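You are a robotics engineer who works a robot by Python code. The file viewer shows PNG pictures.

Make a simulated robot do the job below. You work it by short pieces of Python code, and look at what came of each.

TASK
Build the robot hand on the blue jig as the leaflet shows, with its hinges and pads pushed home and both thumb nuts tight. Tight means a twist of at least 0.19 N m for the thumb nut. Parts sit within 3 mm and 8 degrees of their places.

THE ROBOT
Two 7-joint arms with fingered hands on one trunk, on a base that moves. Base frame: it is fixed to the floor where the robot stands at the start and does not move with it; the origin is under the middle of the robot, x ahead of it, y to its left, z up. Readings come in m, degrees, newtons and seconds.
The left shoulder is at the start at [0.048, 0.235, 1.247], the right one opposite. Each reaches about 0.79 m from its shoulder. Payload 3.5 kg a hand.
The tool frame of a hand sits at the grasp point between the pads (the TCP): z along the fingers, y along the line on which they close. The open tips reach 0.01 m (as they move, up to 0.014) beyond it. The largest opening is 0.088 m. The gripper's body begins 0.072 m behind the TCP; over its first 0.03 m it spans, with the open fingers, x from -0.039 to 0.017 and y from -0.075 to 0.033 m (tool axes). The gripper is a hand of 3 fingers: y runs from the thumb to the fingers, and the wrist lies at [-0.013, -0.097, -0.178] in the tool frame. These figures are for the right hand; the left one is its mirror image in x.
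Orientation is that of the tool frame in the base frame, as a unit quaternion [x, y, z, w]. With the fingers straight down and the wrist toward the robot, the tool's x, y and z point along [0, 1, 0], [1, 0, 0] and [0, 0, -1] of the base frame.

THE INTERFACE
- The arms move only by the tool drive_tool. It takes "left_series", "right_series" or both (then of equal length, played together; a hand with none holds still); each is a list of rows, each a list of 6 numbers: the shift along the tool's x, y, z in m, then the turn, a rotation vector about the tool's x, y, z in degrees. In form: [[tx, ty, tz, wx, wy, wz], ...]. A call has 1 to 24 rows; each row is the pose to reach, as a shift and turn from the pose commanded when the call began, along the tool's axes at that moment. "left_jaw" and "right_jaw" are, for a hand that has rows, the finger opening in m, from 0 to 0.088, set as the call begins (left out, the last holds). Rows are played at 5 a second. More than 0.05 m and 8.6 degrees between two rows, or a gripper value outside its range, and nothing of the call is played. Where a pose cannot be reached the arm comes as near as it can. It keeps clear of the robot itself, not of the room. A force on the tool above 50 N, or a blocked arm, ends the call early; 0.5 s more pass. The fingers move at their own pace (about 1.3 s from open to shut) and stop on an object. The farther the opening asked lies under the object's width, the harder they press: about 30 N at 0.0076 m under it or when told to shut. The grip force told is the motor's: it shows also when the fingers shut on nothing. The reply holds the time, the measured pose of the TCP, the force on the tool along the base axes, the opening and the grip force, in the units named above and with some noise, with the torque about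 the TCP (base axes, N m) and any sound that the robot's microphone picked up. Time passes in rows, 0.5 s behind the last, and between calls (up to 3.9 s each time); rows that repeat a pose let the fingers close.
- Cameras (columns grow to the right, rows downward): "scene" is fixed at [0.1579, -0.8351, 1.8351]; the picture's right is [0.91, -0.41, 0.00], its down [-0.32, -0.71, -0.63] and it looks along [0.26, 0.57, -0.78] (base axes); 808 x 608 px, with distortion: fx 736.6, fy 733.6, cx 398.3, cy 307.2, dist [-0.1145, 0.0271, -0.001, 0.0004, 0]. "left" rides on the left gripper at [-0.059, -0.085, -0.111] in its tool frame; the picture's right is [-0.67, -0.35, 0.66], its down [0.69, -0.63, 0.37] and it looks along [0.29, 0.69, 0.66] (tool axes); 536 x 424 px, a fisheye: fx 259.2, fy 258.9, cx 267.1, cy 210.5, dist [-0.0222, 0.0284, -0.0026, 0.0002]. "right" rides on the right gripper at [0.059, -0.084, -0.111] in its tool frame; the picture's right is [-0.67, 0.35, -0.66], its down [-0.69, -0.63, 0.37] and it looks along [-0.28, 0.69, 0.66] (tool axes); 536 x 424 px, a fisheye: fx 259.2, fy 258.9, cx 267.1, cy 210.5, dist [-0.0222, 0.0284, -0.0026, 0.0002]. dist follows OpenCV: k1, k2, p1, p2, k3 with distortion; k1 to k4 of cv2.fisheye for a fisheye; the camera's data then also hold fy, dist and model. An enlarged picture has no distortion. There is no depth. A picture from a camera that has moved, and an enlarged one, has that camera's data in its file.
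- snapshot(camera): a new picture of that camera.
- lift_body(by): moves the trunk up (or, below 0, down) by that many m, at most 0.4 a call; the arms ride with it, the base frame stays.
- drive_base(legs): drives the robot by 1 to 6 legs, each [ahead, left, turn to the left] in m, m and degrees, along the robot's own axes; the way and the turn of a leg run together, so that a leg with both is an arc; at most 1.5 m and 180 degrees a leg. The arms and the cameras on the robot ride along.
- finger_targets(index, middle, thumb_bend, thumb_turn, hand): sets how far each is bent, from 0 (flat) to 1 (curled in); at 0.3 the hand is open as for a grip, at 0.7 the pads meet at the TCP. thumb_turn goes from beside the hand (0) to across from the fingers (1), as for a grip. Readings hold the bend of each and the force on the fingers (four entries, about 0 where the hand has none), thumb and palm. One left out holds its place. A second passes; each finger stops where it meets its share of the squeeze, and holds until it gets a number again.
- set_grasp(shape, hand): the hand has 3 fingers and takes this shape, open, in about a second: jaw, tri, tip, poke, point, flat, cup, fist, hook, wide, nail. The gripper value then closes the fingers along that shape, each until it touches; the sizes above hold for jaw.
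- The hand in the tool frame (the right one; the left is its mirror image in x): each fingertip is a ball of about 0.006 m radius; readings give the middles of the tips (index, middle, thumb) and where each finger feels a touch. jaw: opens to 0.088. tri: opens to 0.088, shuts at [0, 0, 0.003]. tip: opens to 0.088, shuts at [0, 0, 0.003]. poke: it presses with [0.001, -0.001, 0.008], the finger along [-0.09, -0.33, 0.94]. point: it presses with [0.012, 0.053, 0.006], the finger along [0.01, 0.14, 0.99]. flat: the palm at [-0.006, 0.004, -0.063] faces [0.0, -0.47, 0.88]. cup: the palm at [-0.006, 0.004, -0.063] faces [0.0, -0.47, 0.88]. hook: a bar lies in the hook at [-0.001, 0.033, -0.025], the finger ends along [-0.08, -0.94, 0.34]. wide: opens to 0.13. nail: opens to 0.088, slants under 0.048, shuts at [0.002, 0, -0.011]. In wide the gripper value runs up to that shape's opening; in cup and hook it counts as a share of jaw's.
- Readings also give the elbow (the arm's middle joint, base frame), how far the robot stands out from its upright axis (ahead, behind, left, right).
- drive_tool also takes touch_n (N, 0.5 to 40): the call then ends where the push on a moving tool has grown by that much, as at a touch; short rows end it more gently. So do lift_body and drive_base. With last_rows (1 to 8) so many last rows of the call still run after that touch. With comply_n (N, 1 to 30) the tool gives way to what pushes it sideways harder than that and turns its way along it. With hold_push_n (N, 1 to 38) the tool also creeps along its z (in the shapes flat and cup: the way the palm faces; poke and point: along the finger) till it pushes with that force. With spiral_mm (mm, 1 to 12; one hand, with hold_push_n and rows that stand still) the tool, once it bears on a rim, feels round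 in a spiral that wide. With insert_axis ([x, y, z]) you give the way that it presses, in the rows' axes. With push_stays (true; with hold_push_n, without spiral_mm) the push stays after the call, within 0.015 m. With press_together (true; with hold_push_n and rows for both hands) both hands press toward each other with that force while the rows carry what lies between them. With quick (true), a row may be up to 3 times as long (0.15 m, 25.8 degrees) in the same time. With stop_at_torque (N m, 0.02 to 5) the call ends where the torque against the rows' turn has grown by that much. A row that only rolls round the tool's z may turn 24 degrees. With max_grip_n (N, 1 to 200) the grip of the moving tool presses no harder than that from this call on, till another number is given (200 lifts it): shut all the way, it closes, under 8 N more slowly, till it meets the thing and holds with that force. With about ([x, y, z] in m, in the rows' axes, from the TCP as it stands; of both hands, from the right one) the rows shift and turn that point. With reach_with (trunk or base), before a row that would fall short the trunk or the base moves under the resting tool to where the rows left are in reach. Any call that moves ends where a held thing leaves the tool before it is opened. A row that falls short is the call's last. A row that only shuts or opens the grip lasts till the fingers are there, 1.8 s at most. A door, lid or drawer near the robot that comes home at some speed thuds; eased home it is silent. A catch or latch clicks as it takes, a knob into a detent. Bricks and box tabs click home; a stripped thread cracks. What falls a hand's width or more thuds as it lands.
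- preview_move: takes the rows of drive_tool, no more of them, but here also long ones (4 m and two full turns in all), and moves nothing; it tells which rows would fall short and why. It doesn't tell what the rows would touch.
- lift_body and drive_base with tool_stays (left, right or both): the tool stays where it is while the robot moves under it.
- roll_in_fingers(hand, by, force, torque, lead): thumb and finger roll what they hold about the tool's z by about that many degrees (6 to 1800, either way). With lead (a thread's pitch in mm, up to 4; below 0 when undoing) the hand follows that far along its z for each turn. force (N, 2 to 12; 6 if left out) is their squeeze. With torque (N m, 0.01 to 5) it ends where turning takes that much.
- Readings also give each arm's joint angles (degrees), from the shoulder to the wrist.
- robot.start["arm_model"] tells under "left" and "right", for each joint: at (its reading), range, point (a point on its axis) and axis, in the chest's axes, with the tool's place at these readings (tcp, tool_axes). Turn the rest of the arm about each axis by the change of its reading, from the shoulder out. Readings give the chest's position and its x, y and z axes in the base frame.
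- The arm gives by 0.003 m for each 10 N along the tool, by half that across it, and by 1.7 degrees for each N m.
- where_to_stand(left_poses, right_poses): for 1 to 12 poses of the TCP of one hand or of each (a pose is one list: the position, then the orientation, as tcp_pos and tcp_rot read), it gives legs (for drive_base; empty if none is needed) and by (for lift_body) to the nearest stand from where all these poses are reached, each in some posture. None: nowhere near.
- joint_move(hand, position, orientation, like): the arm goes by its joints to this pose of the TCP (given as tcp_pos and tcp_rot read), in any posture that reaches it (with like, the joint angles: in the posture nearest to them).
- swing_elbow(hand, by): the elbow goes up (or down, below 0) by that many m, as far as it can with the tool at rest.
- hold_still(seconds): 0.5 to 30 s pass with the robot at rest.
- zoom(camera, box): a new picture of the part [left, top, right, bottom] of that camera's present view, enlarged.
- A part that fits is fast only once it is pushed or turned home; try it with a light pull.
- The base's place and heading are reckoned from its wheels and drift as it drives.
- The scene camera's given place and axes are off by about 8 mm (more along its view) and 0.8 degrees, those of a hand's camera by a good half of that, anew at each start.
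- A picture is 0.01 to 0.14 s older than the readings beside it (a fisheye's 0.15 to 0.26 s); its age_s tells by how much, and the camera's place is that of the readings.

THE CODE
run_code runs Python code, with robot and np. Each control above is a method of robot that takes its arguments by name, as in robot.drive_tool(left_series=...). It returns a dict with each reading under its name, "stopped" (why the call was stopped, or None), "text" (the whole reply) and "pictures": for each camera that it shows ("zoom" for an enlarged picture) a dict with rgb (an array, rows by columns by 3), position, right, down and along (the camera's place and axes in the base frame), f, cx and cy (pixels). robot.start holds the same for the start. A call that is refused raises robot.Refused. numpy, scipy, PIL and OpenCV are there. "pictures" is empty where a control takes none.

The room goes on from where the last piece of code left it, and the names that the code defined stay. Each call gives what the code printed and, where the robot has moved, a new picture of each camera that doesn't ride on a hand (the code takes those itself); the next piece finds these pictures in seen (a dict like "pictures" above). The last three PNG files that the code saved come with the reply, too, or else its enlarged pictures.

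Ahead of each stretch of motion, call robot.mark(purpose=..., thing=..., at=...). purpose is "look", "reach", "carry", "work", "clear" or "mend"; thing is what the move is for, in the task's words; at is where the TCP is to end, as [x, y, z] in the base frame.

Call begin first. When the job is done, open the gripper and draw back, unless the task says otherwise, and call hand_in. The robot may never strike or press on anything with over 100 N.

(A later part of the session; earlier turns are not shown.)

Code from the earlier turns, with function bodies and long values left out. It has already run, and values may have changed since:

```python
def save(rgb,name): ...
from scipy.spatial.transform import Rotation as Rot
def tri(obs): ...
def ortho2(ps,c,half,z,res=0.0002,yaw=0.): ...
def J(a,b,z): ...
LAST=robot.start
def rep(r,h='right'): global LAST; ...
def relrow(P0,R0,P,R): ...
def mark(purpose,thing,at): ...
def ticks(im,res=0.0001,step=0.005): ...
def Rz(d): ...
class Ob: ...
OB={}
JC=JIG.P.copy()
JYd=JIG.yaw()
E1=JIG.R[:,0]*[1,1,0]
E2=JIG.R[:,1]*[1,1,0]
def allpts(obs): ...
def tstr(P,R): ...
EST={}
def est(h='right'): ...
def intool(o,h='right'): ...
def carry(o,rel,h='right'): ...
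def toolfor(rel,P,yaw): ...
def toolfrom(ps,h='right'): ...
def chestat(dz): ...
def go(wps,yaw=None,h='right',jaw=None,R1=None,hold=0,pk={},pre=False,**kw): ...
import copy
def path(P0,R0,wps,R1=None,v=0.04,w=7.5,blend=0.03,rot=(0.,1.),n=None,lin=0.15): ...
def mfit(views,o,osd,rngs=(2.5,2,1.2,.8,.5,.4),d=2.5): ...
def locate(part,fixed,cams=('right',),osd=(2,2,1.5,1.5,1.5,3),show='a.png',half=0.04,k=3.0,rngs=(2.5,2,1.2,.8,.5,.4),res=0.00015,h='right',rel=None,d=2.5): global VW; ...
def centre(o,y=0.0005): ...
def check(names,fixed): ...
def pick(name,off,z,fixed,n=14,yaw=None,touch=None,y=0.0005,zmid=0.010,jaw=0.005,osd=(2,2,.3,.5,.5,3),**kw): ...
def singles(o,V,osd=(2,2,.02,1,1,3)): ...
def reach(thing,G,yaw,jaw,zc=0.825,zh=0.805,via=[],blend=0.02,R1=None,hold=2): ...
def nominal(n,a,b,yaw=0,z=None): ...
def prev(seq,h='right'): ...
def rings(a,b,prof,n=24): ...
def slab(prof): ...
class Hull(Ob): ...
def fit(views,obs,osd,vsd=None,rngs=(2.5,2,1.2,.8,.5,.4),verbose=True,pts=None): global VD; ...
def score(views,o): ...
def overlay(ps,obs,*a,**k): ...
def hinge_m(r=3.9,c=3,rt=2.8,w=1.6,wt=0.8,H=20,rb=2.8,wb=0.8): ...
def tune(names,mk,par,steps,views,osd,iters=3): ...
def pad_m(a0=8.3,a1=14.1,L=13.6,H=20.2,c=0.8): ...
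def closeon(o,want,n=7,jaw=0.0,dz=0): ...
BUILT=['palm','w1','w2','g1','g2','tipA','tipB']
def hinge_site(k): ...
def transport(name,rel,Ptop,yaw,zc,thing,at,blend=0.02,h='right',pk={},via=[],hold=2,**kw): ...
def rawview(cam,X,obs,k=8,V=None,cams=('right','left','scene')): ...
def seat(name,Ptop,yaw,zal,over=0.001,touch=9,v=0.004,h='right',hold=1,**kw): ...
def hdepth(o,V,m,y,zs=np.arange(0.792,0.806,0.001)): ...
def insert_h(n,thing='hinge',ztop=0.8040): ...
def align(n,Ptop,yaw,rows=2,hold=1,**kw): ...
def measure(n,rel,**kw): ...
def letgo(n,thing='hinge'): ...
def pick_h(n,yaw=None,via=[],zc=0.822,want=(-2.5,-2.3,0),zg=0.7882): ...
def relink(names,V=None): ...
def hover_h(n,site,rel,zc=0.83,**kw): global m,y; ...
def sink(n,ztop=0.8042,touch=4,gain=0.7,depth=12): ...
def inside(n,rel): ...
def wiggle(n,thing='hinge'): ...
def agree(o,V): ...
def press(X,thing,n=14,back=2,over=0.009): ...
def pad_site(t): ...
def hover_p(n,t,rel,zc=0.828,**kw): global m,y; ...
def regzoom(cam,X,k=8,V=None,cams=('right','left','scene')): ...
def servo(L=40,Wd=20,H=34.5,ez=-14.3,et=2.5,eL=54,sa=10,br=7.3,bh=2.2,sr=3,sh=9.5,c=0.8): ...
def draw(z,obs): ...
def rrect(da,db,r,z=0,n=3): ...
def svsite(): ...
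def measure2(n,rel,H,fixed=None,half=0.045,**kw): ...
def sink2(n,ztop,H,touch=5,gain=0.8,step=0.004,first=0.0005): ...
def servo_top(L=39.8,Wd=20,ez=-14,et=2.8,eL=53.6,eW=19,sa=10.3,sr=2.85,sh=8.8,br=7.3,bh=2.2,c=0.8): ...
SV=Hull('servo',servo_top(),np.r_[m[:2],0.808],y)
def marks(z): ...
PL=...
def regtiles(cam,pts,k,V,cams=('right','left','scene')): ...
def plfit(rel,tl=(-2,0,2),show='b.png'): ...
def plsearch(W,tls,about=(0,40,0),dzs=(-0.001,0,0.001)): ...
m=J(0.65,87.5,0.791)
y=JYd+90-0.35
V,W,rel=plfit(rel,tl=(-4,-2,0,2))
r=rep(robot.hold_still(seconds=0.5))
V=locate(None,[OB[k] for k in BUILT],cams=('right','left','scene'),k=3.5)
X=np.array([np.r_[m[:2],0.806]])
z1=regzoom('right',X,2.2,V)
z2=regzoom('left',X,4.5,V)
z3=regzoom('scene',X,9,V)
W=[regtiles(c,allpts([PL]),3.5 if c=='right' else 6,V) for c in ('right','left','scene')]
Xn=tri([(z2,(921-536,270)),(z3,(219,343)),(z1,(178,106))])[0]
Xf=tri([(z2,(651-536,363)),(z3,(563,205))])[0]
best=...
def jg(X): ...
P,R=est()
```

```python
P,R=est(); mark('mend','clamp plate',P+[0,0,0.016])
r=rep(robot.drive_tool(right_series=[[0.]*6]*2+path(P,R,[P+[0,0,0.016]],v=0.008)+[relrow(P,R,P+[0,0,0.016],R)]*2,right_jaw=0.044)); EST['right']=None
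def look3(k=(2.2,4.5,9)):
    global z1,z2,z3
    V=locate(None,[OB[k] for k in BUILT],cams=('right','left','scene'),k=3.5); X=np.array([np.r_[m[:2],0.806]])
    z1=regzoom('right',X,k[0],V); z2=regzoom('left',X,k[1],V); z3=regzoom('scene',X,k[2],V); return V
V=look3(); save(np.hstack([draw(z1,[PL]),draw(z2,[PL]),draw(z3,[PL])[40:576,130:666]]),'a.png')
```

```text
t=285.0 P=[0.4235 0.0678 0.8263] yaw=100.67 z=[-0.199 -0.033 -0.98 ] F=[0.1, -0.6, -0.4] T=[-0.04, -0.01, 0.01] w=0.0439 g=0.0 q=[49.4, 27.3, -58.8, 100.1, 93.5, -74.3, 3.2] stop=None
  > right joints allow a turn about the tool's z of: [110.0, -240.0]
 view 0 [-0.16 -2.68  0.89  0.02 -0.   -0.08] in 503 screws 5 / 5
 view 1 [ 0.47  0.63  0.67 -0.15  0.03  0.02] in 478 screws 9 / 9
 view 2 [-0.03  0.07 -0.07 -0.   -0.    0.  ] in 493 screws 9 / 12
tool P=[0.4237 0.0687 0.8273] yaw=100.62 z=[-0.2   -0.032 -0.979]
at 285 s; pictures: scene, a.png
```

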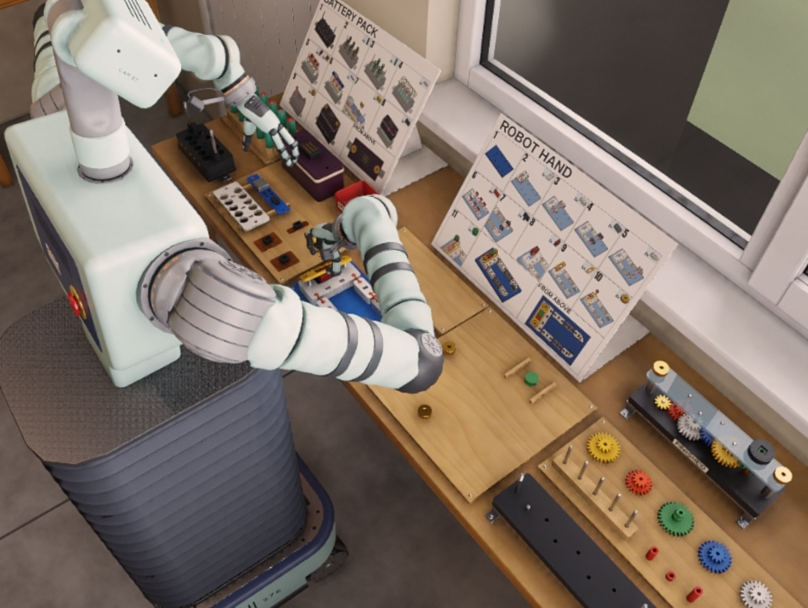

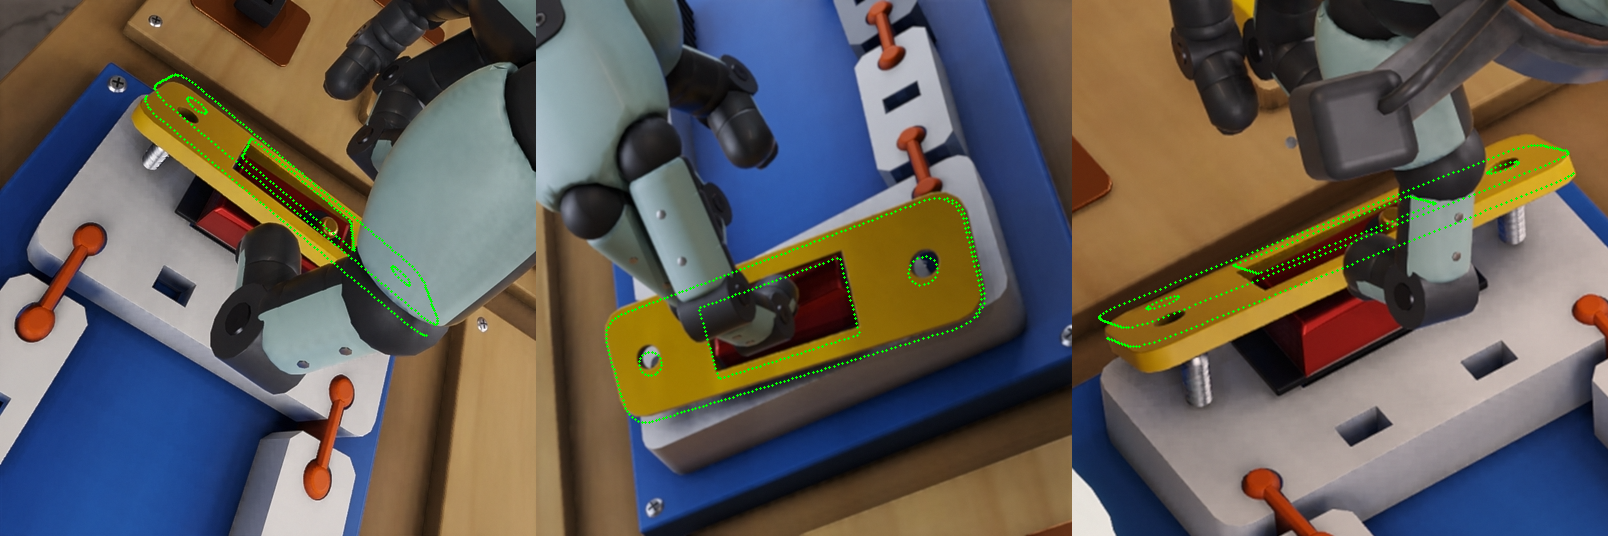

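```python
def plrest(V,rolls=(0,-5,-10,-15,-20),pit=(-2,0,2)):
    W=[regtiles(c,allpts([PL]),3.5 if c=='right' else 6,V) for c in ('right','left','scene')]; best=None
    for roll in rolls:
      for t in pit:
        c=copy.copy(PL); c.R=PL.R@Rot.from_rotvec([np.radians(t),np.radians(roll),0]).as_matrix(); fit(W,[c],[(2,2,2,4,4,3)],verbose=False,rngs=(3,2,1.2,.8,.5)); s=score(W,c)
        if best is None or s>best[0]: best=(s,c)
    PL.P,PL.R=best[1].P,best[1].R; fit(W,[PL],[(1,1,1,2,2,2)],rngs=(.8,.5,.4))
    for nm,q in [('near hole bot',(0,40,-4.3)),('far hole bot',(0,-40,-4.3))]+[(f'a={a} b={b} z={z}',(a,b,z)) for a in (16.9,10.7,-10.7,-16.9) for b in (20.7,-20.7) for z in (0,-4.3)]: print(nm,jg(PL.w(q)))
    save(np.hstack([draw(z1,[PL]),draw(z2,[PL]),draw(z3,[PL])[40:576,130:666]]),'a.png'); return W
W=plrest(V)
```

```text
plate: P=[0.4349 0.0764 0.8087] yaw=93.77 up=[-0.113  0.536  0.837] jig(a,b,yaw)=(1.19,94.14,81.04) sd [0.04 0.03 0.04 0.11 0.08 0.07] in [254, 205, 232] / 578
near hole bot [-38.5  96.3 802.5]
far hole bot [ 40.8  87.2 807.7]
a=16.9 b=20.7 z=0 [-17.1 110.5 798.2]
a=16.9 b=20.7 z=-4.3 [-17.2 108.2 794.6]
a=16.9 b=-20.7 z=0 [ 23.9 105.8 800.9]
a=16.9 b=-20.7 z=-4.3 [ 23.9 103.4 797.3]
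a=10.7 b=20.7 z=0 [-17.9 105.4 801.6]
a=10.7 b=20.7 z=-4.3 [-18. 103. 798.]
a=10.7 b=-20.7 z=0 [ 23.1 100.7 804.2]
a=10.7 b=-20.7 z=-4.3 [ 23.1  98.3 800.6]
a=-10.7 b=20.7 z=0 [-20.7  87.6 813.2]
a=-10.7 b=20.7 z=-4.3 [-20.8  85.3 809.6]
a=-10.7 b=-20.7 z=0 [ 20.3  82.9 815.9]
a=-10.7 b=-20.7 z=-4.3 [ 20.3  80.6 812.3]
a=-16.9 b=20.7 z=0 [-21.5  82.5 816.6]
a=-16.9 b=20.7 z=-4.3 [-21.6  80.1 813. ]
a=-16.9 b=-20.7 z=0 [ 19.5  77.8 819.3]
a=-16.9 b=-20.7 z=-4.3 [ 19.5  75.4 815.7]
at 285 s; pictures: a.png
```

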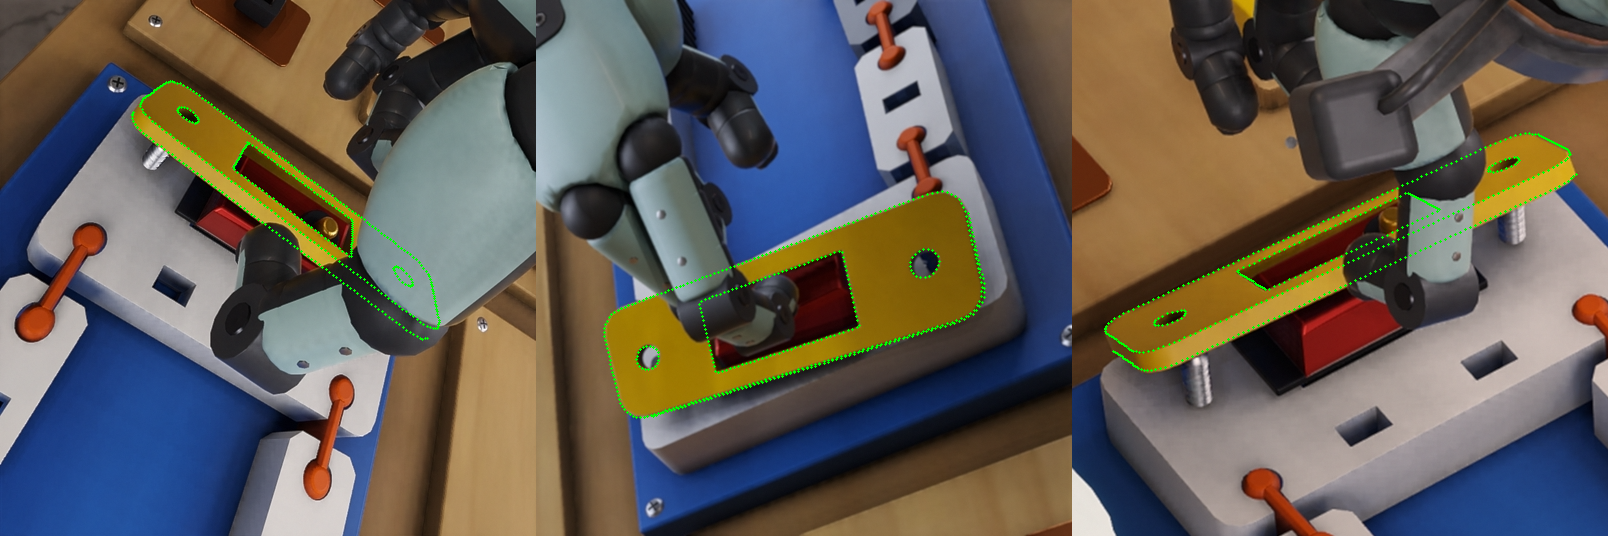

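```python
FL=np.array([[0,1,0],[1,0,0],[0,0,-1.]])
RG=PL.R@FL; G=PL.w((0,27,-0.5)); Gp=G-0.030*RG[:,2]; print(jg(G),jg(Gp))
P,R=est(); rows=path(P,R,[Gp],RG,w=7)
print(len(rows),robot.preview_move(right_series=rows+[relrow(P,R,G,RG)])['text'])
# clearance of the nail-shape tips along the way
for row in rows:
    Pi=P+R@np.array(row[:3]); Ri=R@Rot.from_rotvec(np.radians(row[3:])).as_matrix(); print(jg(Pi+Ri@[0,0.0285,-0.0104]),jg(Pi+Ri@[0,-0.028,-0.011]))
print('open jaw tips',jg(Gp+RG@[0.005,0.05,0.003]),jg(Gp+RG@[0,-0.05,0.002]),'shut',jg(Gp+RG@[-0.009,0.006,0.003]))
```

```text
[-25.6  96.9 806.5] [-25.3 113.4 831.6]
6 every row is in reach
right fingertips at the last pose, as now bent (base frame): [[0.407, 0.102, 0.8], [0.413, 0.093, 0.842], [0.411, 0.056, 0.831]]
[ -9.6 120.5 835.2] [-12.   64.3 841.1]
[-12.2 125.5 833.2] [-15.3  70.2 844.5]
[-15.4 131.4 831.3] [-19.2  77.5 847.9]
[-18.4 137.  829.4] [-23.3  85.1 851.2]
[-20.7 141.1 827.3] [-26.7  91.7 854. ]
[-21.5 142.7 824.9] [-28.9  96.2 856.1]
open jaw tips [-23.8 153.7 801.6] [-31.9  70.8 857.2] shut [-15.7 115.7 826.5]
at 285 s; pictures: scene
```

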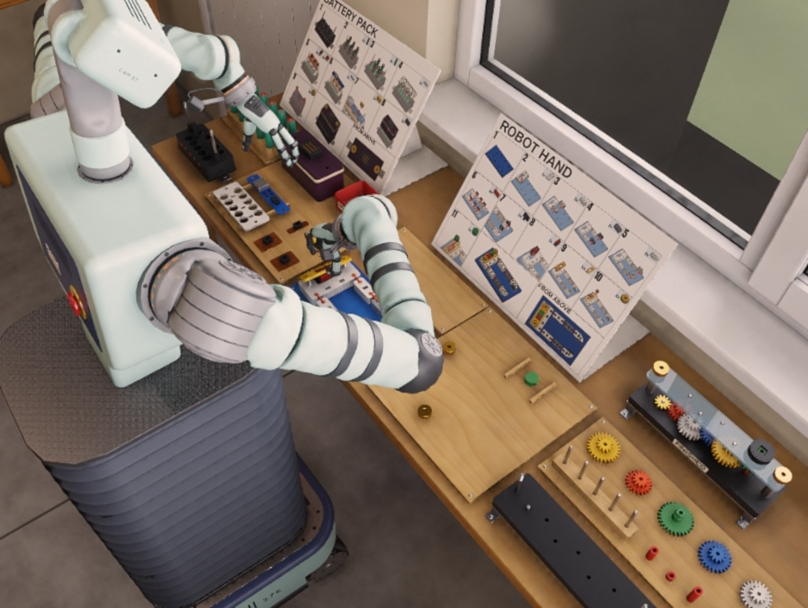

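```python
pts=np.array([J(a,b,0.775) for a in (-80,-40,0,40) for b in (120,160,200)])
T=[regtiles(c,pts,3 if c!='scene' else 6,V) for c in ('left','scene')]
save(np.hstack([ticks(ortho2(t,J(-20,160,0.77),0.07,0.77,res=0.0002,yaw=np.radians(JYd))[0],0.0002,0.01) for t in T]),'a.png')
```

```text
at 285 s; pictures: a.png
```

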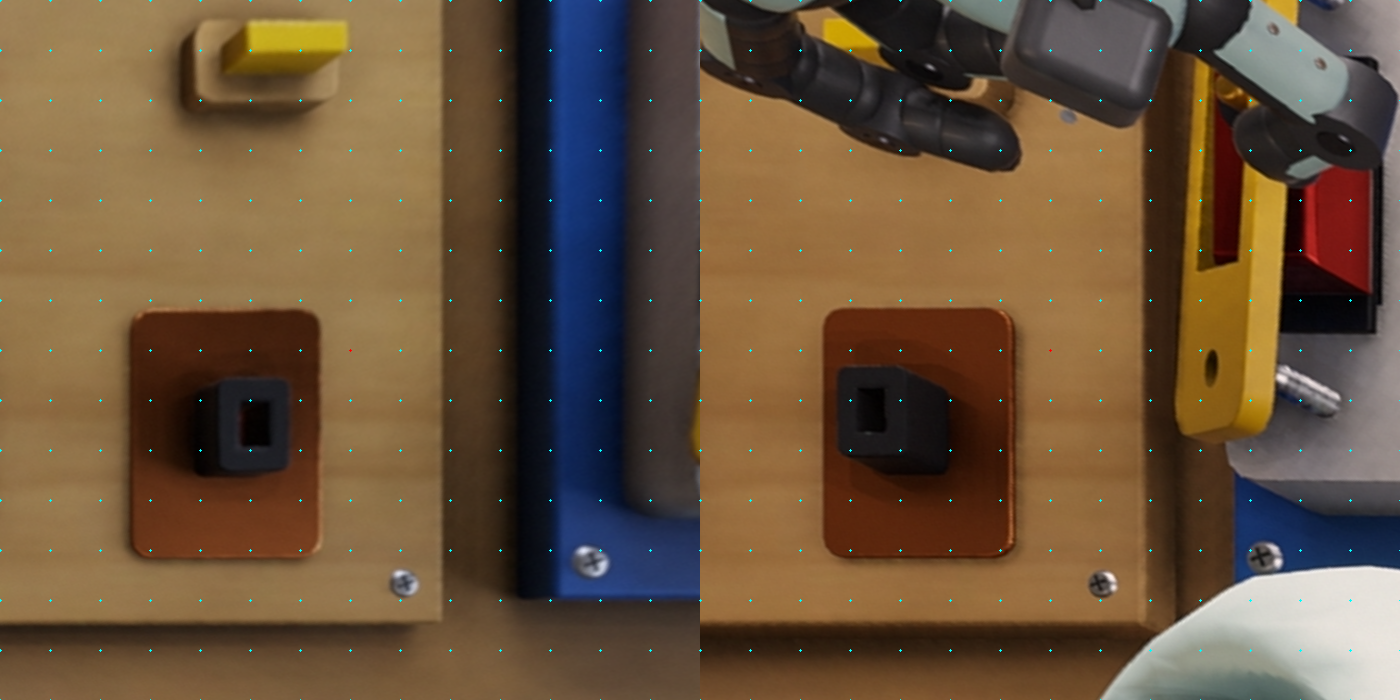

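```python
mark('mend','clamp plate',G)
r=go([Gp],R1=RG,pk=dict(w=7))
r=rep(robot.set_grasp(shape='jaw',hand='right')); EST['right']=None
V=look3(); W=plrest(V,rolls=(0,),pit=(0,)); print(intool(PL)[0]*1000,intool(PL)[1].round(3))
```

```text
t=286.7 P=[0.4051 0.0889 0.8315] yaw=93.64 z=[ 0.12  -0.542 -0.831] F=[-0.3, 1.4, 0.0] T=[0.03, -0.04, -0.04] w=0.0439 g=0.1 q=[72.7, 11.1, -78.7, 93.1, 91.9, -101.6, 43.8] stop=None
  > right joints allow a turn about the tool's z of: [90.0, -80.0]
t=287.6 P=[0.4051 0.0888 0.8316] yaw=93.65 z=[ 0.12  -0.537 -0.835] F=[0.0, -0.3, -1.2] T=[0.01, 0.01, 0.01] w=0.0805 g=0.1 q=[72.6, 11.1, -78.6, 93.2, 91.8, -101.5, 43.7] stop=None
 view 0 [ 0.51 -2.55  1.37  0.05  0.04  0.02] in 889 screws 4 / 5
 view 1 [ 0.36  0.7   0.63 -0.15  0.03  0.02] in 420 screws 8 / 9
 view 2 [ 0.07  0.27 -0.27 -0.    0.   -0.01] in 624 screws 10 / 12
tool P=[0.4055 0.0893 0.8309] yaw=93.59 z=[ 0.12  -0.537 -0.835]
plate: P=[0.4349 0.0763 0.8086] yaw=93.65 up=[-0.111  0.538  0.836] jig(a,b,yaw)=(1.13,94.04,80.92) sd [0.06 0.04 0.09 0.32 0.11 0.08] in [247, 132, 11] / 578
near hole bot [-38.6  96.3 802.5]
far hole bot [ 40.7  87.  807.6]
a=16.9 b=20.7 z=0 [-17.1 110.4 798.1]
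a=16.9 b=20.7 z=-4.3 [-17.2 108.1 794.5]
a=16.9 b=-20.7 z=0 [ 23.9 105.6 800.7]
a=16.9 b=-20.7 z=-4.3 [ 23.8 103.3 797.1]
a=10.7 b=20.7 z=0 [-18.  105.3 801.4]
a=10.7 b=20.7 z=-4.3 [-18.  102.9 797.9]
a=10.7 b=-20.7 z=0 [ 23.1 100.5 804.1]
a=10.7 b=-20.7 z=-4.3 [ 23.   98.1 800.5]
a=-10.7 b=20.7 z=0 [-20.8  87.6 813.1]
a=-10.7 b=20.7 z=-4.3 [-20.8  85.2 809.5]
a=-10.7 b=-20.7 z=0 [ 20.2  82.8 815.8]
a=-10.7 b=-20.7 z=-4.3 [ 20.2  80.4 812.2]
a=-16.9 b=20.7 z=0 [-21.6  82.5 816.5]
a=-16.9 b=20.7 z=-4.3 [-21.7  80.1 812.9]
a=-16.9 b=-20.7 z=0 [ 19.4  77.6 819.1]
a=-16.9 b=-20.7 z=-4.3 [ 19.4  75.3 815.5]
[-26.0876  -0.3101  29.1077] [[ 0.001  1.    -0.009]
 [ 1.    -0.001 -0.   ]
 [-0.    -0.009 -1.   ]]
at 290 s; pictures: scene, a.png
```

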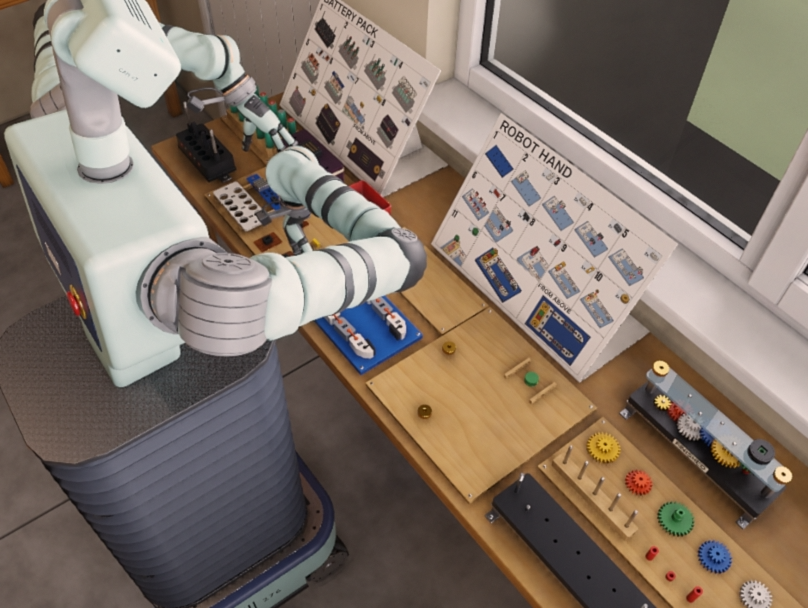

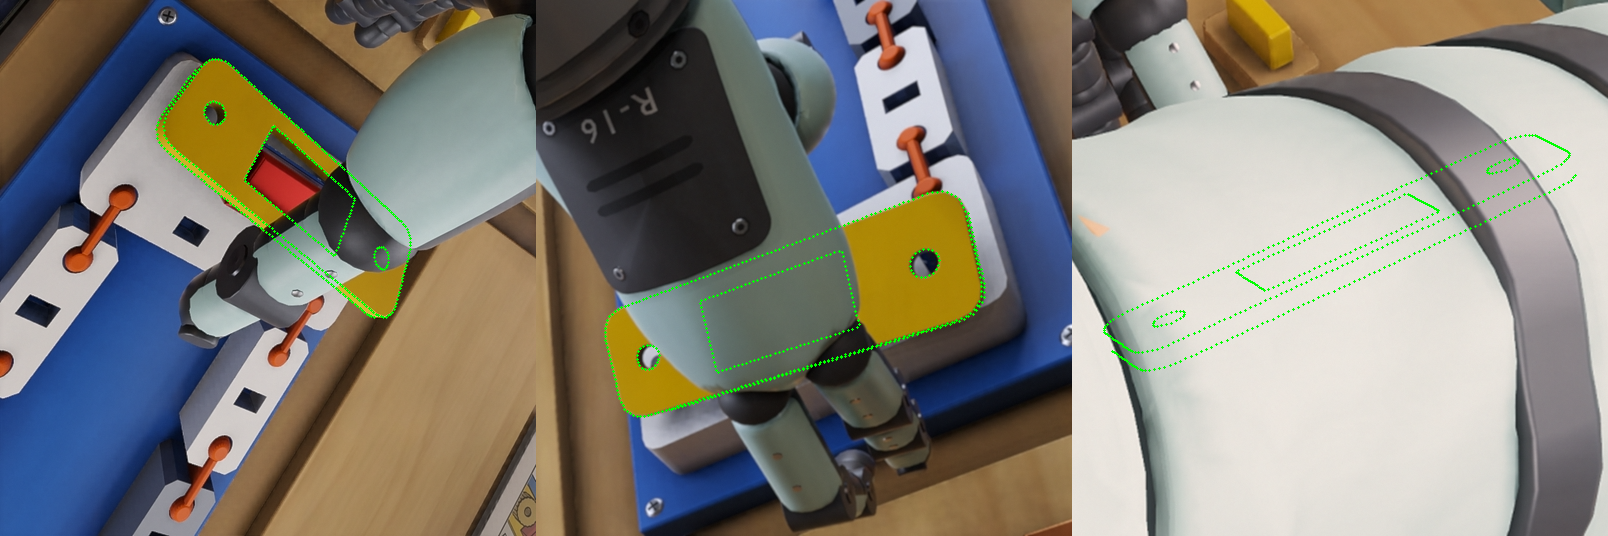

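```python
RG=PL.R@FL; G=PL.w((1.0,27,-0.4))
r=go([G],R1=RG,jaw=0.045,pk=dict(n=5),hold=3,touch_n=3); print(r['right_fingertips'],r['right_finger forces'])
V=look3(); W=plrest(V,rolls=(0,),pit=(0,)); print(intool(PL)[0]*1000,intool(PL)[1].round(3))
P,R=est(); print('tips in plate frame',[(PL.R.T@(P+R@np.array(t)-PL.P)*1000).round(1) for t in r['right_fingertips']])
```

```text
t=294.0 P=[0.4079 0.0743 0.8067] yaw=93.81 z=[ 0.113 -0.538 -0.836] F=[0.0, 0.4, 0.3] T=[0.04, -0.02, 0.02] w=0.0451 g=0.1 q=[68.4, 12.7, -79.1, 93.4, 87.9, -99.7, 41.0] stop=None
  > right joints allow a turn about the tool's z of: [90.0, -90.0]
[[0.0048, 0.029, 0.0029], [-0.0091, 0.0285, 0.0023], [0.0002, -0.0291, 0.0014]] [0.0, 0.1, 0.0, 0.0, 0.1, 0.1]
 view 0 [-1.28 -1.92  1.31  0.07  0.01 -0.03] in 856 screws 4 / 5
 view 1 [ 0.45  0.69  0.56 -0.17  0.03  0.01] in 443 screws 9 / 10
 view 2 [ 0.07  0.08 -0.19  0.    0.   -0.01] in 452 screws 12 / 12
tool P=[0.4076 0.0749 0.8071] yaw=93.86 z=[ 0.112 -0.536 -0.837]
plate: P=[0.4349 0.0763 0.8085] yaw=93.68 up=[-0.11   0.536  0.837] jig(a,b,yaw)=(1.18,94.04,80.95) sd [0.06 0.03 0.08 0.26 0.1  0.06] in [275, 139, 12] / 578
near hole bot [-38.5  96.4 802.4]
far hole bot [ 40.8  87.  807.5]
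a=16.9 b=20.7 z=0 [-17.1 110.5 798.1]
a=16.9 b=20.7 z=-4.3 [-17.2 108.1 794.5]
a=16.9 b=-20.7 z=0 [ 23.9 105.6 800.7]
a=16.9 b=-20.7 z=-4.3 [ 23.9 103.3 797.1]
a=10.7 b=20.7 z=0 [-17.9 105.3 801.4]
a=10.7 b=20.7 z=-4.3 [-18.  103.  797.8]
a=10.7 b=-20.7 z=0 [ 23.1 100.5 804. ]
a=10.7 b=-20.7 z=-4.3 [ 23.1  98.2 800.4]
a=-10.7 b=20.7 z=0 [-20.8  87.6 813. ]
a=-10.7 b=20.7 z=-4.3 [-20.8  85.2 809.4]
a=-10.7 b=-20.7 z=0 [ 20.3  82.8 815.7]
a=-10.7 b=-20.7 z=-4.3 [ 20.2  80.4 812.1]
a=-16.9 b=20.7 z=0 [-21.6  82.4 816.4]
a=-16.9 b=20.7 z=-4.3 [-21.6  80.1 812.8]
a=-16.9 b=-20.7 z=0 [ 19.5  77.6 819. ]
a=-16.9 b=-20.7 z=-4.3 [ 19.4  75.3 815.4]
[-27.3917  -1.1271   1.1228] [[-0.003  1.    -0.002]
 [ 1.     0.003 -0.001]
 [-0.001 -0.002 -1.   ]]
tips in plate frame [array([30. , 32.3, -1.8]), array([29.6, 18.4, -1.2]), array([-28. ,  27.5,  -0.3])]
at 294 s; pictures: scene, a.png
```

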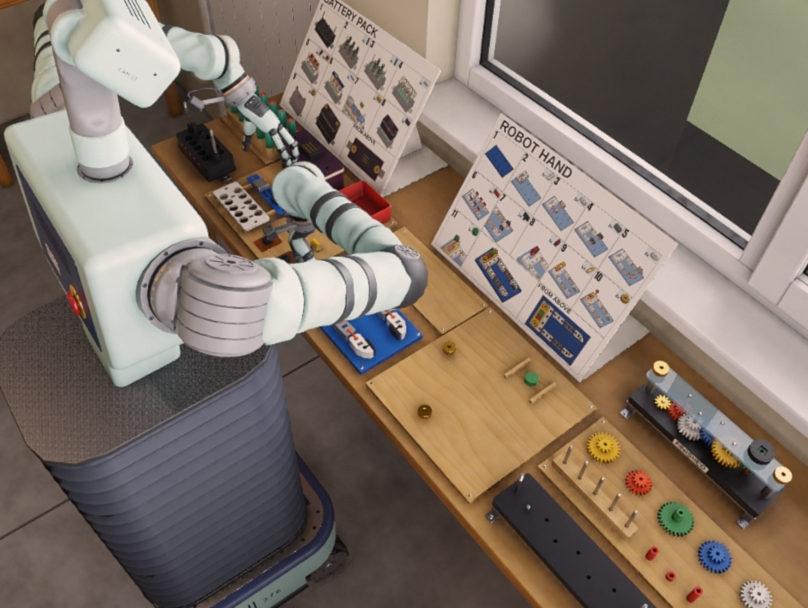

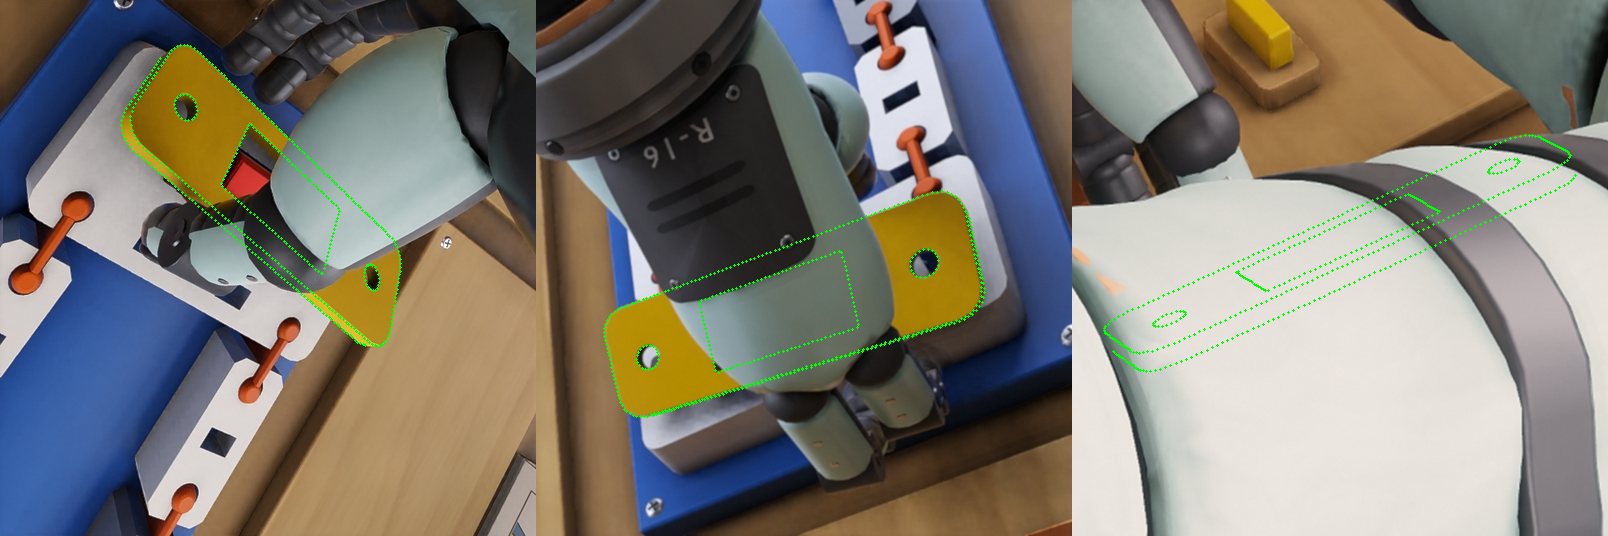

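```python
for q in [(21.5,18.4,-2.9),(21.5,32.3,-3.4),(-21,27.5,-2)]: print(jg(PL.w(q)))
row=[0,0,0.0016,0,0,0]
r=rep(robot.drive_tool(right_series=[row]*3,right_jaw=0.0,max_grip_n=9)); EST['right']=None; print(r['right_fingertips'],r['right_finger forces'],r['right_touch'])
V=look3(); W=plrest(V,rolls=(-4,0,4),pit=(-2,0,2)); rel=intool(PL); print(rel[0]*1000,rel[1].round(3))
P,R=est(); print('tips in plate frame',[(PL.R.T@(P+R@np.array(t)-PL.P)*1000).round(1) for t in r['right_fingertips']])
```

```text
[-14.2 112.4 793.3]
[-28.  113.8 792. ]
[-28.9  78.7 816.5]
t=295.1 P=[0.4085 0.0732 0.8048] yaw=93.81 z=[ 0.113 -0.538 -0.836] F=[-0.6, 0.9, -0.6] T=[0.02, -0.03, 0.0] w=0.0318 g=9.2 q=[68.2, 12.8, -79.2, 93.4, 87.6, -99.5, 40.9] stop=None
  > right joints allow a turn about the tool's z of: [90.0, -90.0]
[[0.0057, 0.0191, 0.0036], [-0.009, 0.0217, 0.0019], [0.0003, -0.0229, 0.0021]] [1.8, 1.3, 0.0, 0.0, 2.1, 0.0] [[0.0058, 0.0164, 0.0027], [-0.0112, 0.0176, 0.007], [-0.0001, -0.0173, 0.0018]]
 view 0 [-0.13 -1.64  0.71  0.03  0.04 -0.03] in 815 screws 4 / 5
 view 1 [ 0.55  0.8   0.37 -0.18  0.04  0.01] in 412 screws 9 / 10
 view 2 [ 0.07  0.07 -0.19  0.    0.   -0.01] in 444 screws 12 / 12
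tool P=[0.4075 0.0747 0.805 ] yaw=93.88 z=[ 0.112 -0.536 -0.836]
plate: P=[0.4346 0.0764 0.8084] yaw=93.01 up=[-0.116  0.546  0.83 ] jig(a,b,yaw)=(0.87,94.19,80.27) sd [0.06 0.04 0.09 0.27 0.1  0.07] in [268, 118, 17] / 578
near hole bot [-38.8  96.6 802. ]
far hole bot [ 40.4  87.  807.8]
a=16.9 b=20.7 z=0 [-17.2 110.6 797.6]
a=16.9 b=20.7 z=-4.3 [-17.3 108.2 794. ]
a=16.9 b=-20.7 z=0 [ 23.7 105.6 800.6]
a=16.9 b=-20.7 z=-4.3 [ 23.7 103.2 797. ]
a=10.7 b=20.7 z=0 [-18.1 105.5 801. ]
a=10.7 b=20.7 z=-4.3 [-18.1 103.1 797.4]
a=10.7 b=-20.7 z=0 [ 22.9 100.5 804. ]
a=10.7 b=-20.7 z=-4.3 [ 22.8  98.1 800.5]
a=-10.7 b=20.7 z=0 [-21.1  87.9 812.8]
a=-10.7 b=20.7 z=-4.3 [-21.2  85.5 809.3]
a=-10.7 b=-20.7 z=0 [ 19.9  82.9 815.9]
a=-10.7 b=-20.7 z=-4.3 [ 19.8  80.5 812.3]
a=-16.9 b=20.7 z=0 [-22.   82.8 816.3]
a=-16.9 b=20.7 z=-4.3 [-22.   80.4 812.7]
a=-16.9 b=-20.7 z=0 [ 19.   77.8 819.3]
a=-16.9 b=-20.7 z=-4.3 [ 19.   75.4 815.7]
[-27.2816  -1.9747  -0.7481] [[-0.012  1.     0.004]
 [ 1.     0.012  0.012]
 [ 0.011  0.004 -1.   ]]
tips in plate frame [array([20.7, 33.2, -4. ]), array([23.5, 18.6, -2.3]), array([-21.2,  27.3,  -3. ])]
at 295 s; pictures: scene, a.png
```

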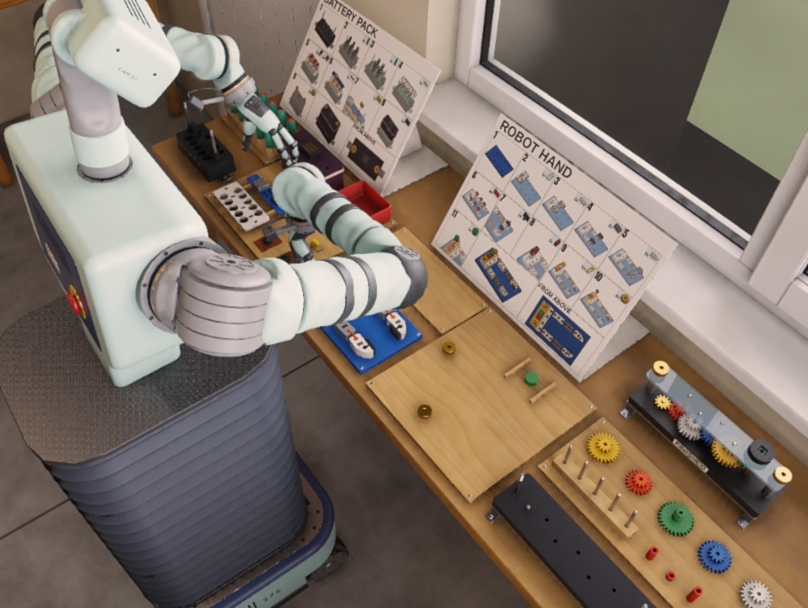

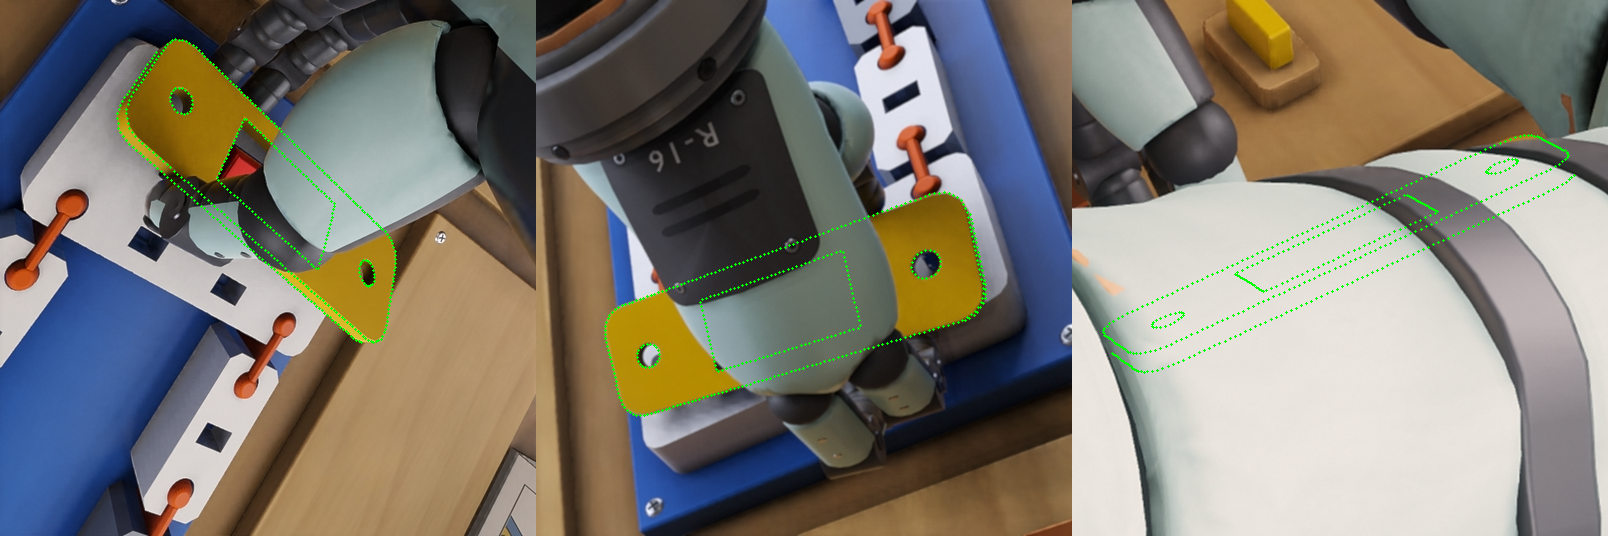

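```python
ga,gb=np.meshgrid(np.linspace(-16.9,16.9,35),np.linspace(-52,52,105)); ok=~((np.abs(ga)<10.69)&(np.abs(gb)<20.69))&(np.hypot(ga,np.abs(gb)-40)>3.6)
ed=np.array([(s*10.7,b) for s in (1,-1) for b in np.linspace(-20.7,20.7,42)]+[(a,s*20.7) for s in (1,-1) for a in np.linspace(-10.7,10.7,22)])
PP=np.vstack([np.c_[np.r_[ga[ok],ed[:,0]],np.r_[gb[ok],ed[:,1]],np.full(ok.sum()+len(ed),z)] for z in (0,-2.15,-4.3)])*0.001
def clear(Pp,Rp):
    X=Pp+PP@Rp.T; a=(X-JC)@E1*1000; b=(X-JC)@E2*1000; z=X[:,2]*1000
    def sd(*q): q=np.stack(q,1); return np.linalg.norm(np.maximum(q,0),axis=1)+np.minimum(q.max(1),0)
    return [round(float(d.min()),1) for d in (sd(abs(a-0.7)-19.2,abs(b-87.5)-9.2,z-807.2)-0.8,sd(np.hypot(a-11,b-87.5)-7.3,z-810.2),sd(np.hypot(a-11,b-87.5)-2.9,z-816.8),sd(np.hypot(abs(a-0.3)-40,b-87.6)-2.5,z-805.5))]
Pf=np.r_[m[:2],0.8172]; Rf=Rz(y); rv=Rot.from_matrix(Rf@PL.R.T).as_rotvec(); print(np.degrees(rv),clear(PL.P,PL.R))
fr=np.array([0,0.06,0.2,0.38,0.56,0.74,0.9,1]); ft=np.array([0,0,0.0,0.08,0.25,0.55,0.85,1]); fz=np.array([0.2,0.4,0.6,0.78,0.92,1.02,1.04,1])
poses=[]
for a_,b_,c_ in zip(fr,ft,fz):
    Ri=Rot.from_rotvec(rv*a_).as_matrix()@PL.R; Pi=PL.P+(Pf-PL.P)*[b_,b_,c_]; poses.append((Pi,Ri)); print(jg(Pi),clear(Pi,Ri))
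```

```text
[32.6293  9.329   7.6324] [-0.0, 1.1, 0.6, 0.2]
[  0.9  94.2 810.2] [-0.0, 2.6, 0.6, 1.6]
[  0.9  94.2 811.9] [0.0, 2.8, 1.7, 3.2]
[  0.9  94.2 813.7] [0.2, 3.4, 2.0, 4.8]
[  0.9  93.7 815.3] [1.5, 4.0, 2.7, 5.9]
[  0.8  92.5 816.5] [2.8, 4.4, 3.7, 6.9]
[  0.7  90.5 817.4] [4.0, 4.6, 5.4, 7.6]
[  0.7  88.5 817.6] [4.9, 4.4, 7.1, 7.7]
[  0.7  87.5 817.2] [5.1, 4.1, 7.5, 7.5]
at 295 s; pictures: none, as the robot has not moved
```

```python
def follow(poses,rel,hold=0,**kw):
    P,R=est(); rows=[]
    for Pi,Ri in poses:
        Rt=Ri@rel[1].T; rows.append(relrow(P,R,Pi-Rt@rel[0],Rt))
    rows+=[rows[-1]]*hold; t=robot.preview_move(right_series=rows)['text']; assert 'every row is in reach' in t,t
    r=rep(robot.drive_tool(right_series=rows,**kw)); EST['right']=None; print(r['right_fingertips'],r['right_finger forces'],r['right_touch']); return r
mark('mend','clamp plate',np.r_[J(-27,87.5,0)[:2],0.815])
r=follow(poses[:2],rel,hold=3)
V=look3(); carry(PL,rel); W=plrest(V,rolls=(-3,0,3),pit=(-3,0,3)); rel=intool(PL); print(rel[0]*1000,rel[1].round(3))
P,R=est(); print('tips in plate frame',[(PL.R.T@(P+R@np.array(t)-PL.P)*1000).round(1) for t in r['right_fingertips']],clear(PL.P,PL.R))
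```

```text
t=296.2 P=[0.4069 0.0745 0.8078] yaw=94.33 z=[ 0.101 -0.507 -0.856] F=[0.1, 0.4, -0.7] T=[0.04, 0.0, -0.02] w=0.0288 g=9.1 q=[67.5, 14.2, -78.3, 95.3, 87.0, -98.2, 40.2] stop=None
  > right joints allow a turn about the tool's z of: [90.0, -90.0]
[[0.0057, 0.0191, 0.0036], [-0.0091, 0.0201, 0.003], [0.0, -0.022, 0.0012]] [5.3, 3.2, 0.0, 0.0, 8.4, 0.0] [[0.0052, 0.0156, 0.0032], [-0.0096, 0.0162, 0.0034], [0.0003, -0.0175, 0.0019]]
 view 0 [-0.49 -2.61  1.32  0.03 -0.11  0.01] in 819 screws 4 / 4
 view 1 [-1.21  0.66 -0.15  0.07 -0.02 -0.19] in 450 screws 8 / 9
 view 2 [ 0.08  0.08 -0.18  0.    0.   -0.01] in 396 screws 12 / 13
tool P=[0.407  0.0737 0.8089] yaw=94.24 z=[ 0.101 -0.507 -0.856]
plate: P=[0.4342 0.0751 0.8115] yaw=94.67 up=[-0.065  0.516  0.854] jig(a,b,yaw)=(0.18,93.00,81.94) sd [0.06 0.03 0.08 0.25 0.09 0.06] in [272, 137, 46] / 578
near hole bot [-39.7  95.9 807. ]
far hole bot [ 39.6  85.6 808.6]
a=16.9 b=20.7 z=0 [-18.3 110.  802.3]
a=16.9 b=20.7 z=-4.3 [-18.5 107.7 798.6]
a=16.9 b=-20.7 z=0 [ 22.7 104.6 803.1]
a=16.9 b=-20.7 z=-4.3 [ 22.5 102.4 799.4]
a=10.7 b=20.7 z=0 [-19.1 104.7 805.5]
a=10.7 b=20.7 z=-4.3 [-19.3 102.5 801.8]
a=10.7 b=-20.7 z=0 [ 22.   99.4 806.3]
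a=10.7 b=-20.7 z=-4.3 [ 21.8  97.2 802.7]
a=-10.7 b=20.7 z=0 [-21.6  86.6 816.6]
a=-10.7 b=20.7 z=-4.3 [-21.8  84.4 813. ]
a=-10.7 b=-20.7 z=0 [ 19.4  81.3 817.4]
a=-10.7 b=-20.7 z=-4.3 [ 19.2  79.1 813.8]
a=-16.9 b=20.7 z=0 [-22.4  81.4 819.9]
a=-16.9 b=20.7 z=-4.3 [-22.6  79.1 816.2]
a=-16.9 b=-20.7 z=0 [ 18.7  76.  820.7]
a=-16.9 b=-20.7 z=-4.3 [ 18.5  73.8 817. ]
[-27.2873  -1.8544  -0.1546] [[ 0.007  0.999 -0.036]
 [ 1.    -0.007  0.006]
 [ 0.006 -0.036 -0.999]]
tips in plate frame [array([21.2, 32.7, -4.8]), array([22.1, 17.9, -3.7]), array([-19.9,  27.4,  -2.5])] [-0.1, 2.0, 2.2, 0.5]
at 296 s; pictures: scene, a.png
```

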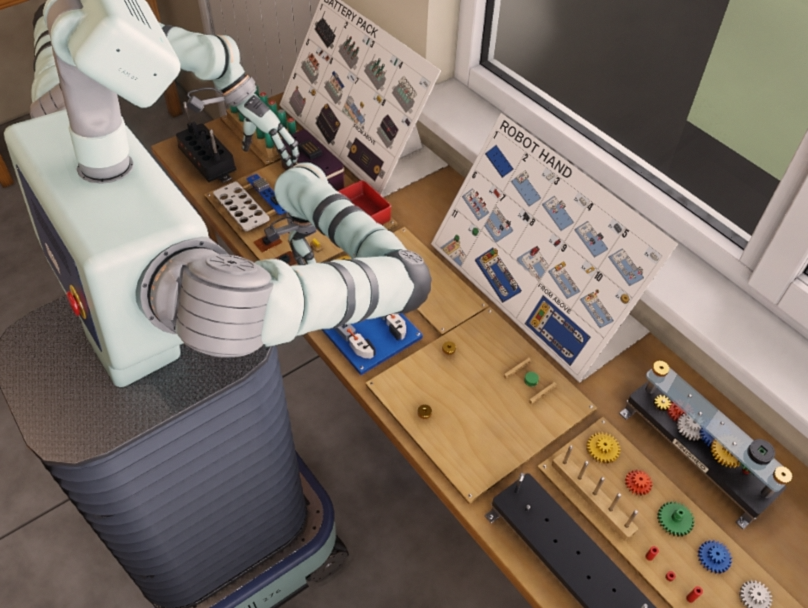

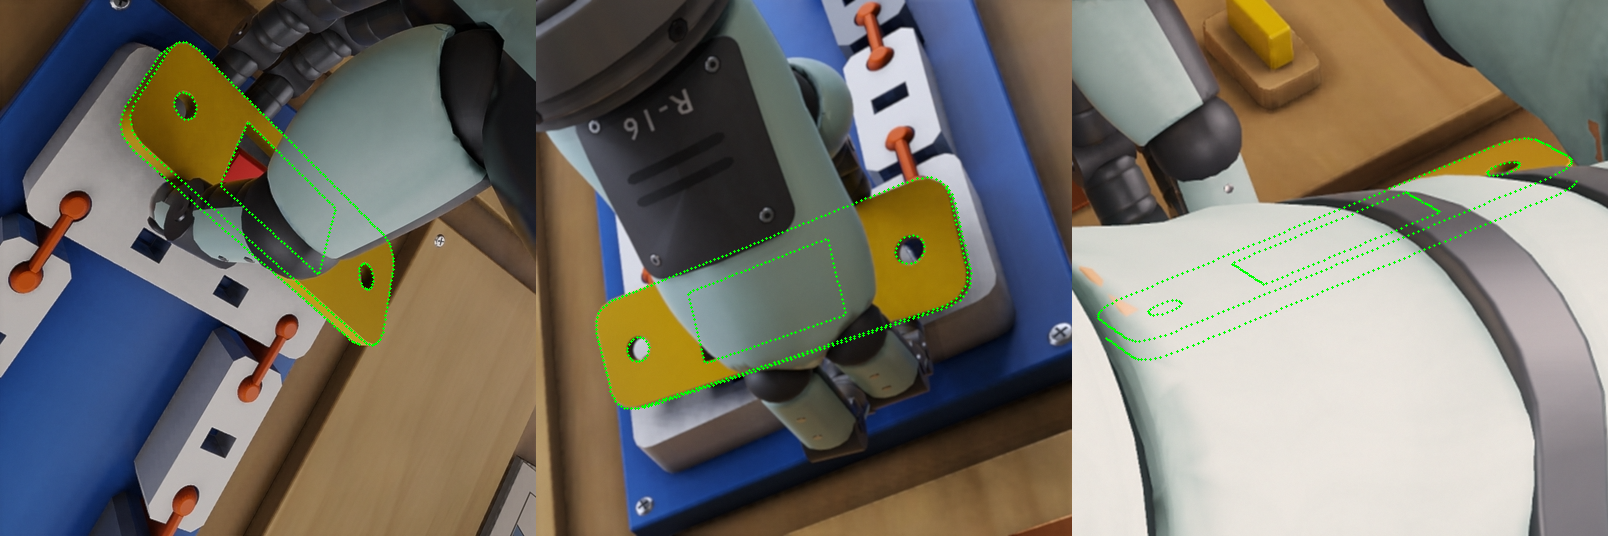

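```python
Pf=np.r_[m[:2],0.8165]; rv=Rot.from_matrix(Rf@PL.R.T).as_rotvec(); print(np.degrees(rv))
fr=np.array([0.1,0.28,0.48,0.68,0.87,1]); ft=np.array([-0.15,-0.12,0.1,0.45,0.8,1]); fz=np.array([0.35,0.72,1.0,1.15,1.12,1])
poses=[]
for a_,b_,c_ in zip(fr,ft,fz):
    Ri=Rot.from_rotvec(rv*a_).as_matrix()@PL.R; Pi=PL.P+(Pf-PL.P)*[b_,b_,c_]; poses.append((Pi,Ri)); print(jg(Pi),clear(Pi,Ri))
r=follow(poses,rel,hold=3)
V,W,rel=plfit(rel,tl=(-4,-2,0,2,4))
```

```text
[30.8039  5.903   7.1644]
[  0.1  93.8 813.2] [0.4, 2.0, 2.3, 2.6]
[  0.1  93.7 815.1] [1.0, 2.8, 2.8, 4.7]
[  0.2  92.4 816.5] [2.6, 3.5, 3.9, 6.2]
[  0.4  90.5 817.3] [3.8, 4.0, 5.5, 7.0]
[  0.6  88.6 817.1] [4.4, 3.9, 7.0, 7.1]
[  0.7  87.5 816.5] [4.4, 3.7, 7.5, 6.8]
t=298.1 P=[0.4099 0.0659 0.815 ] yaw=102.27 z=[ 0.035  0.012 -0.999] F=[-0.1, 0.7, -0.9] T=[0.03, 0.0, -0.02] w=0.0286 g=8.9 q=[49.3, 30.3, -66.6, 110.0, 73.0, -66.5, 8.2] stop=None
  > right joints allow a turn about the tool's z of: [100.0, -240.0]
[[0.0057, 0.0191, 0.0036], [-0.0091, 0.0201, 0.003], [0.0, -0.022, 0.0012]] [5.3, 3.1, 0.0, 0.0, 8.2, 0.0] [[0.0044, 0.0163, 0.0024], [-0.009, 0.0153, 0.0036], [-0.0001, -0.0181, 0.0019]]
 view 0 [ 0.81 -0.69  0.53 -0.12 -0.01 -0.13] in 428 screws 4 / 5
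 view 1 [-1.28  1.3  -0.32  0.05 -0.02 -0.17] in 648 screws 10 / 10
 view 2 [-0.07 -0.01  0.12  0.    0.   -0.  ] in 228 screws 10 / 14
tool P=[0.4096 0.0672 0.8158] yaw=102.23 z=[ 0.037  0.011 -0.999]
plate: P=[0.4365 0.0708 0.8162] yaw=102.23 up=[0.028 0.011 1.   ] jig(a,b,yaw)=(1.55,88.35,89.50) sd [0.05 0.04 0.04 0.16 0.07 0.06] in [255, 264, 117] / 578
per view da,db,score [[0.0, 0.04, 261.33], [0.17, 0.02, 294.59], [-0.75, 0.15, 100.58]]
in tool [-27.1363  -2.1908   0.5679] [-0.068  0.008 -0.998]
bottom off by a,b 0.77 0.83 yaw -0.15 z 0.8119
at 298 s; pictures: scene, b.png
```

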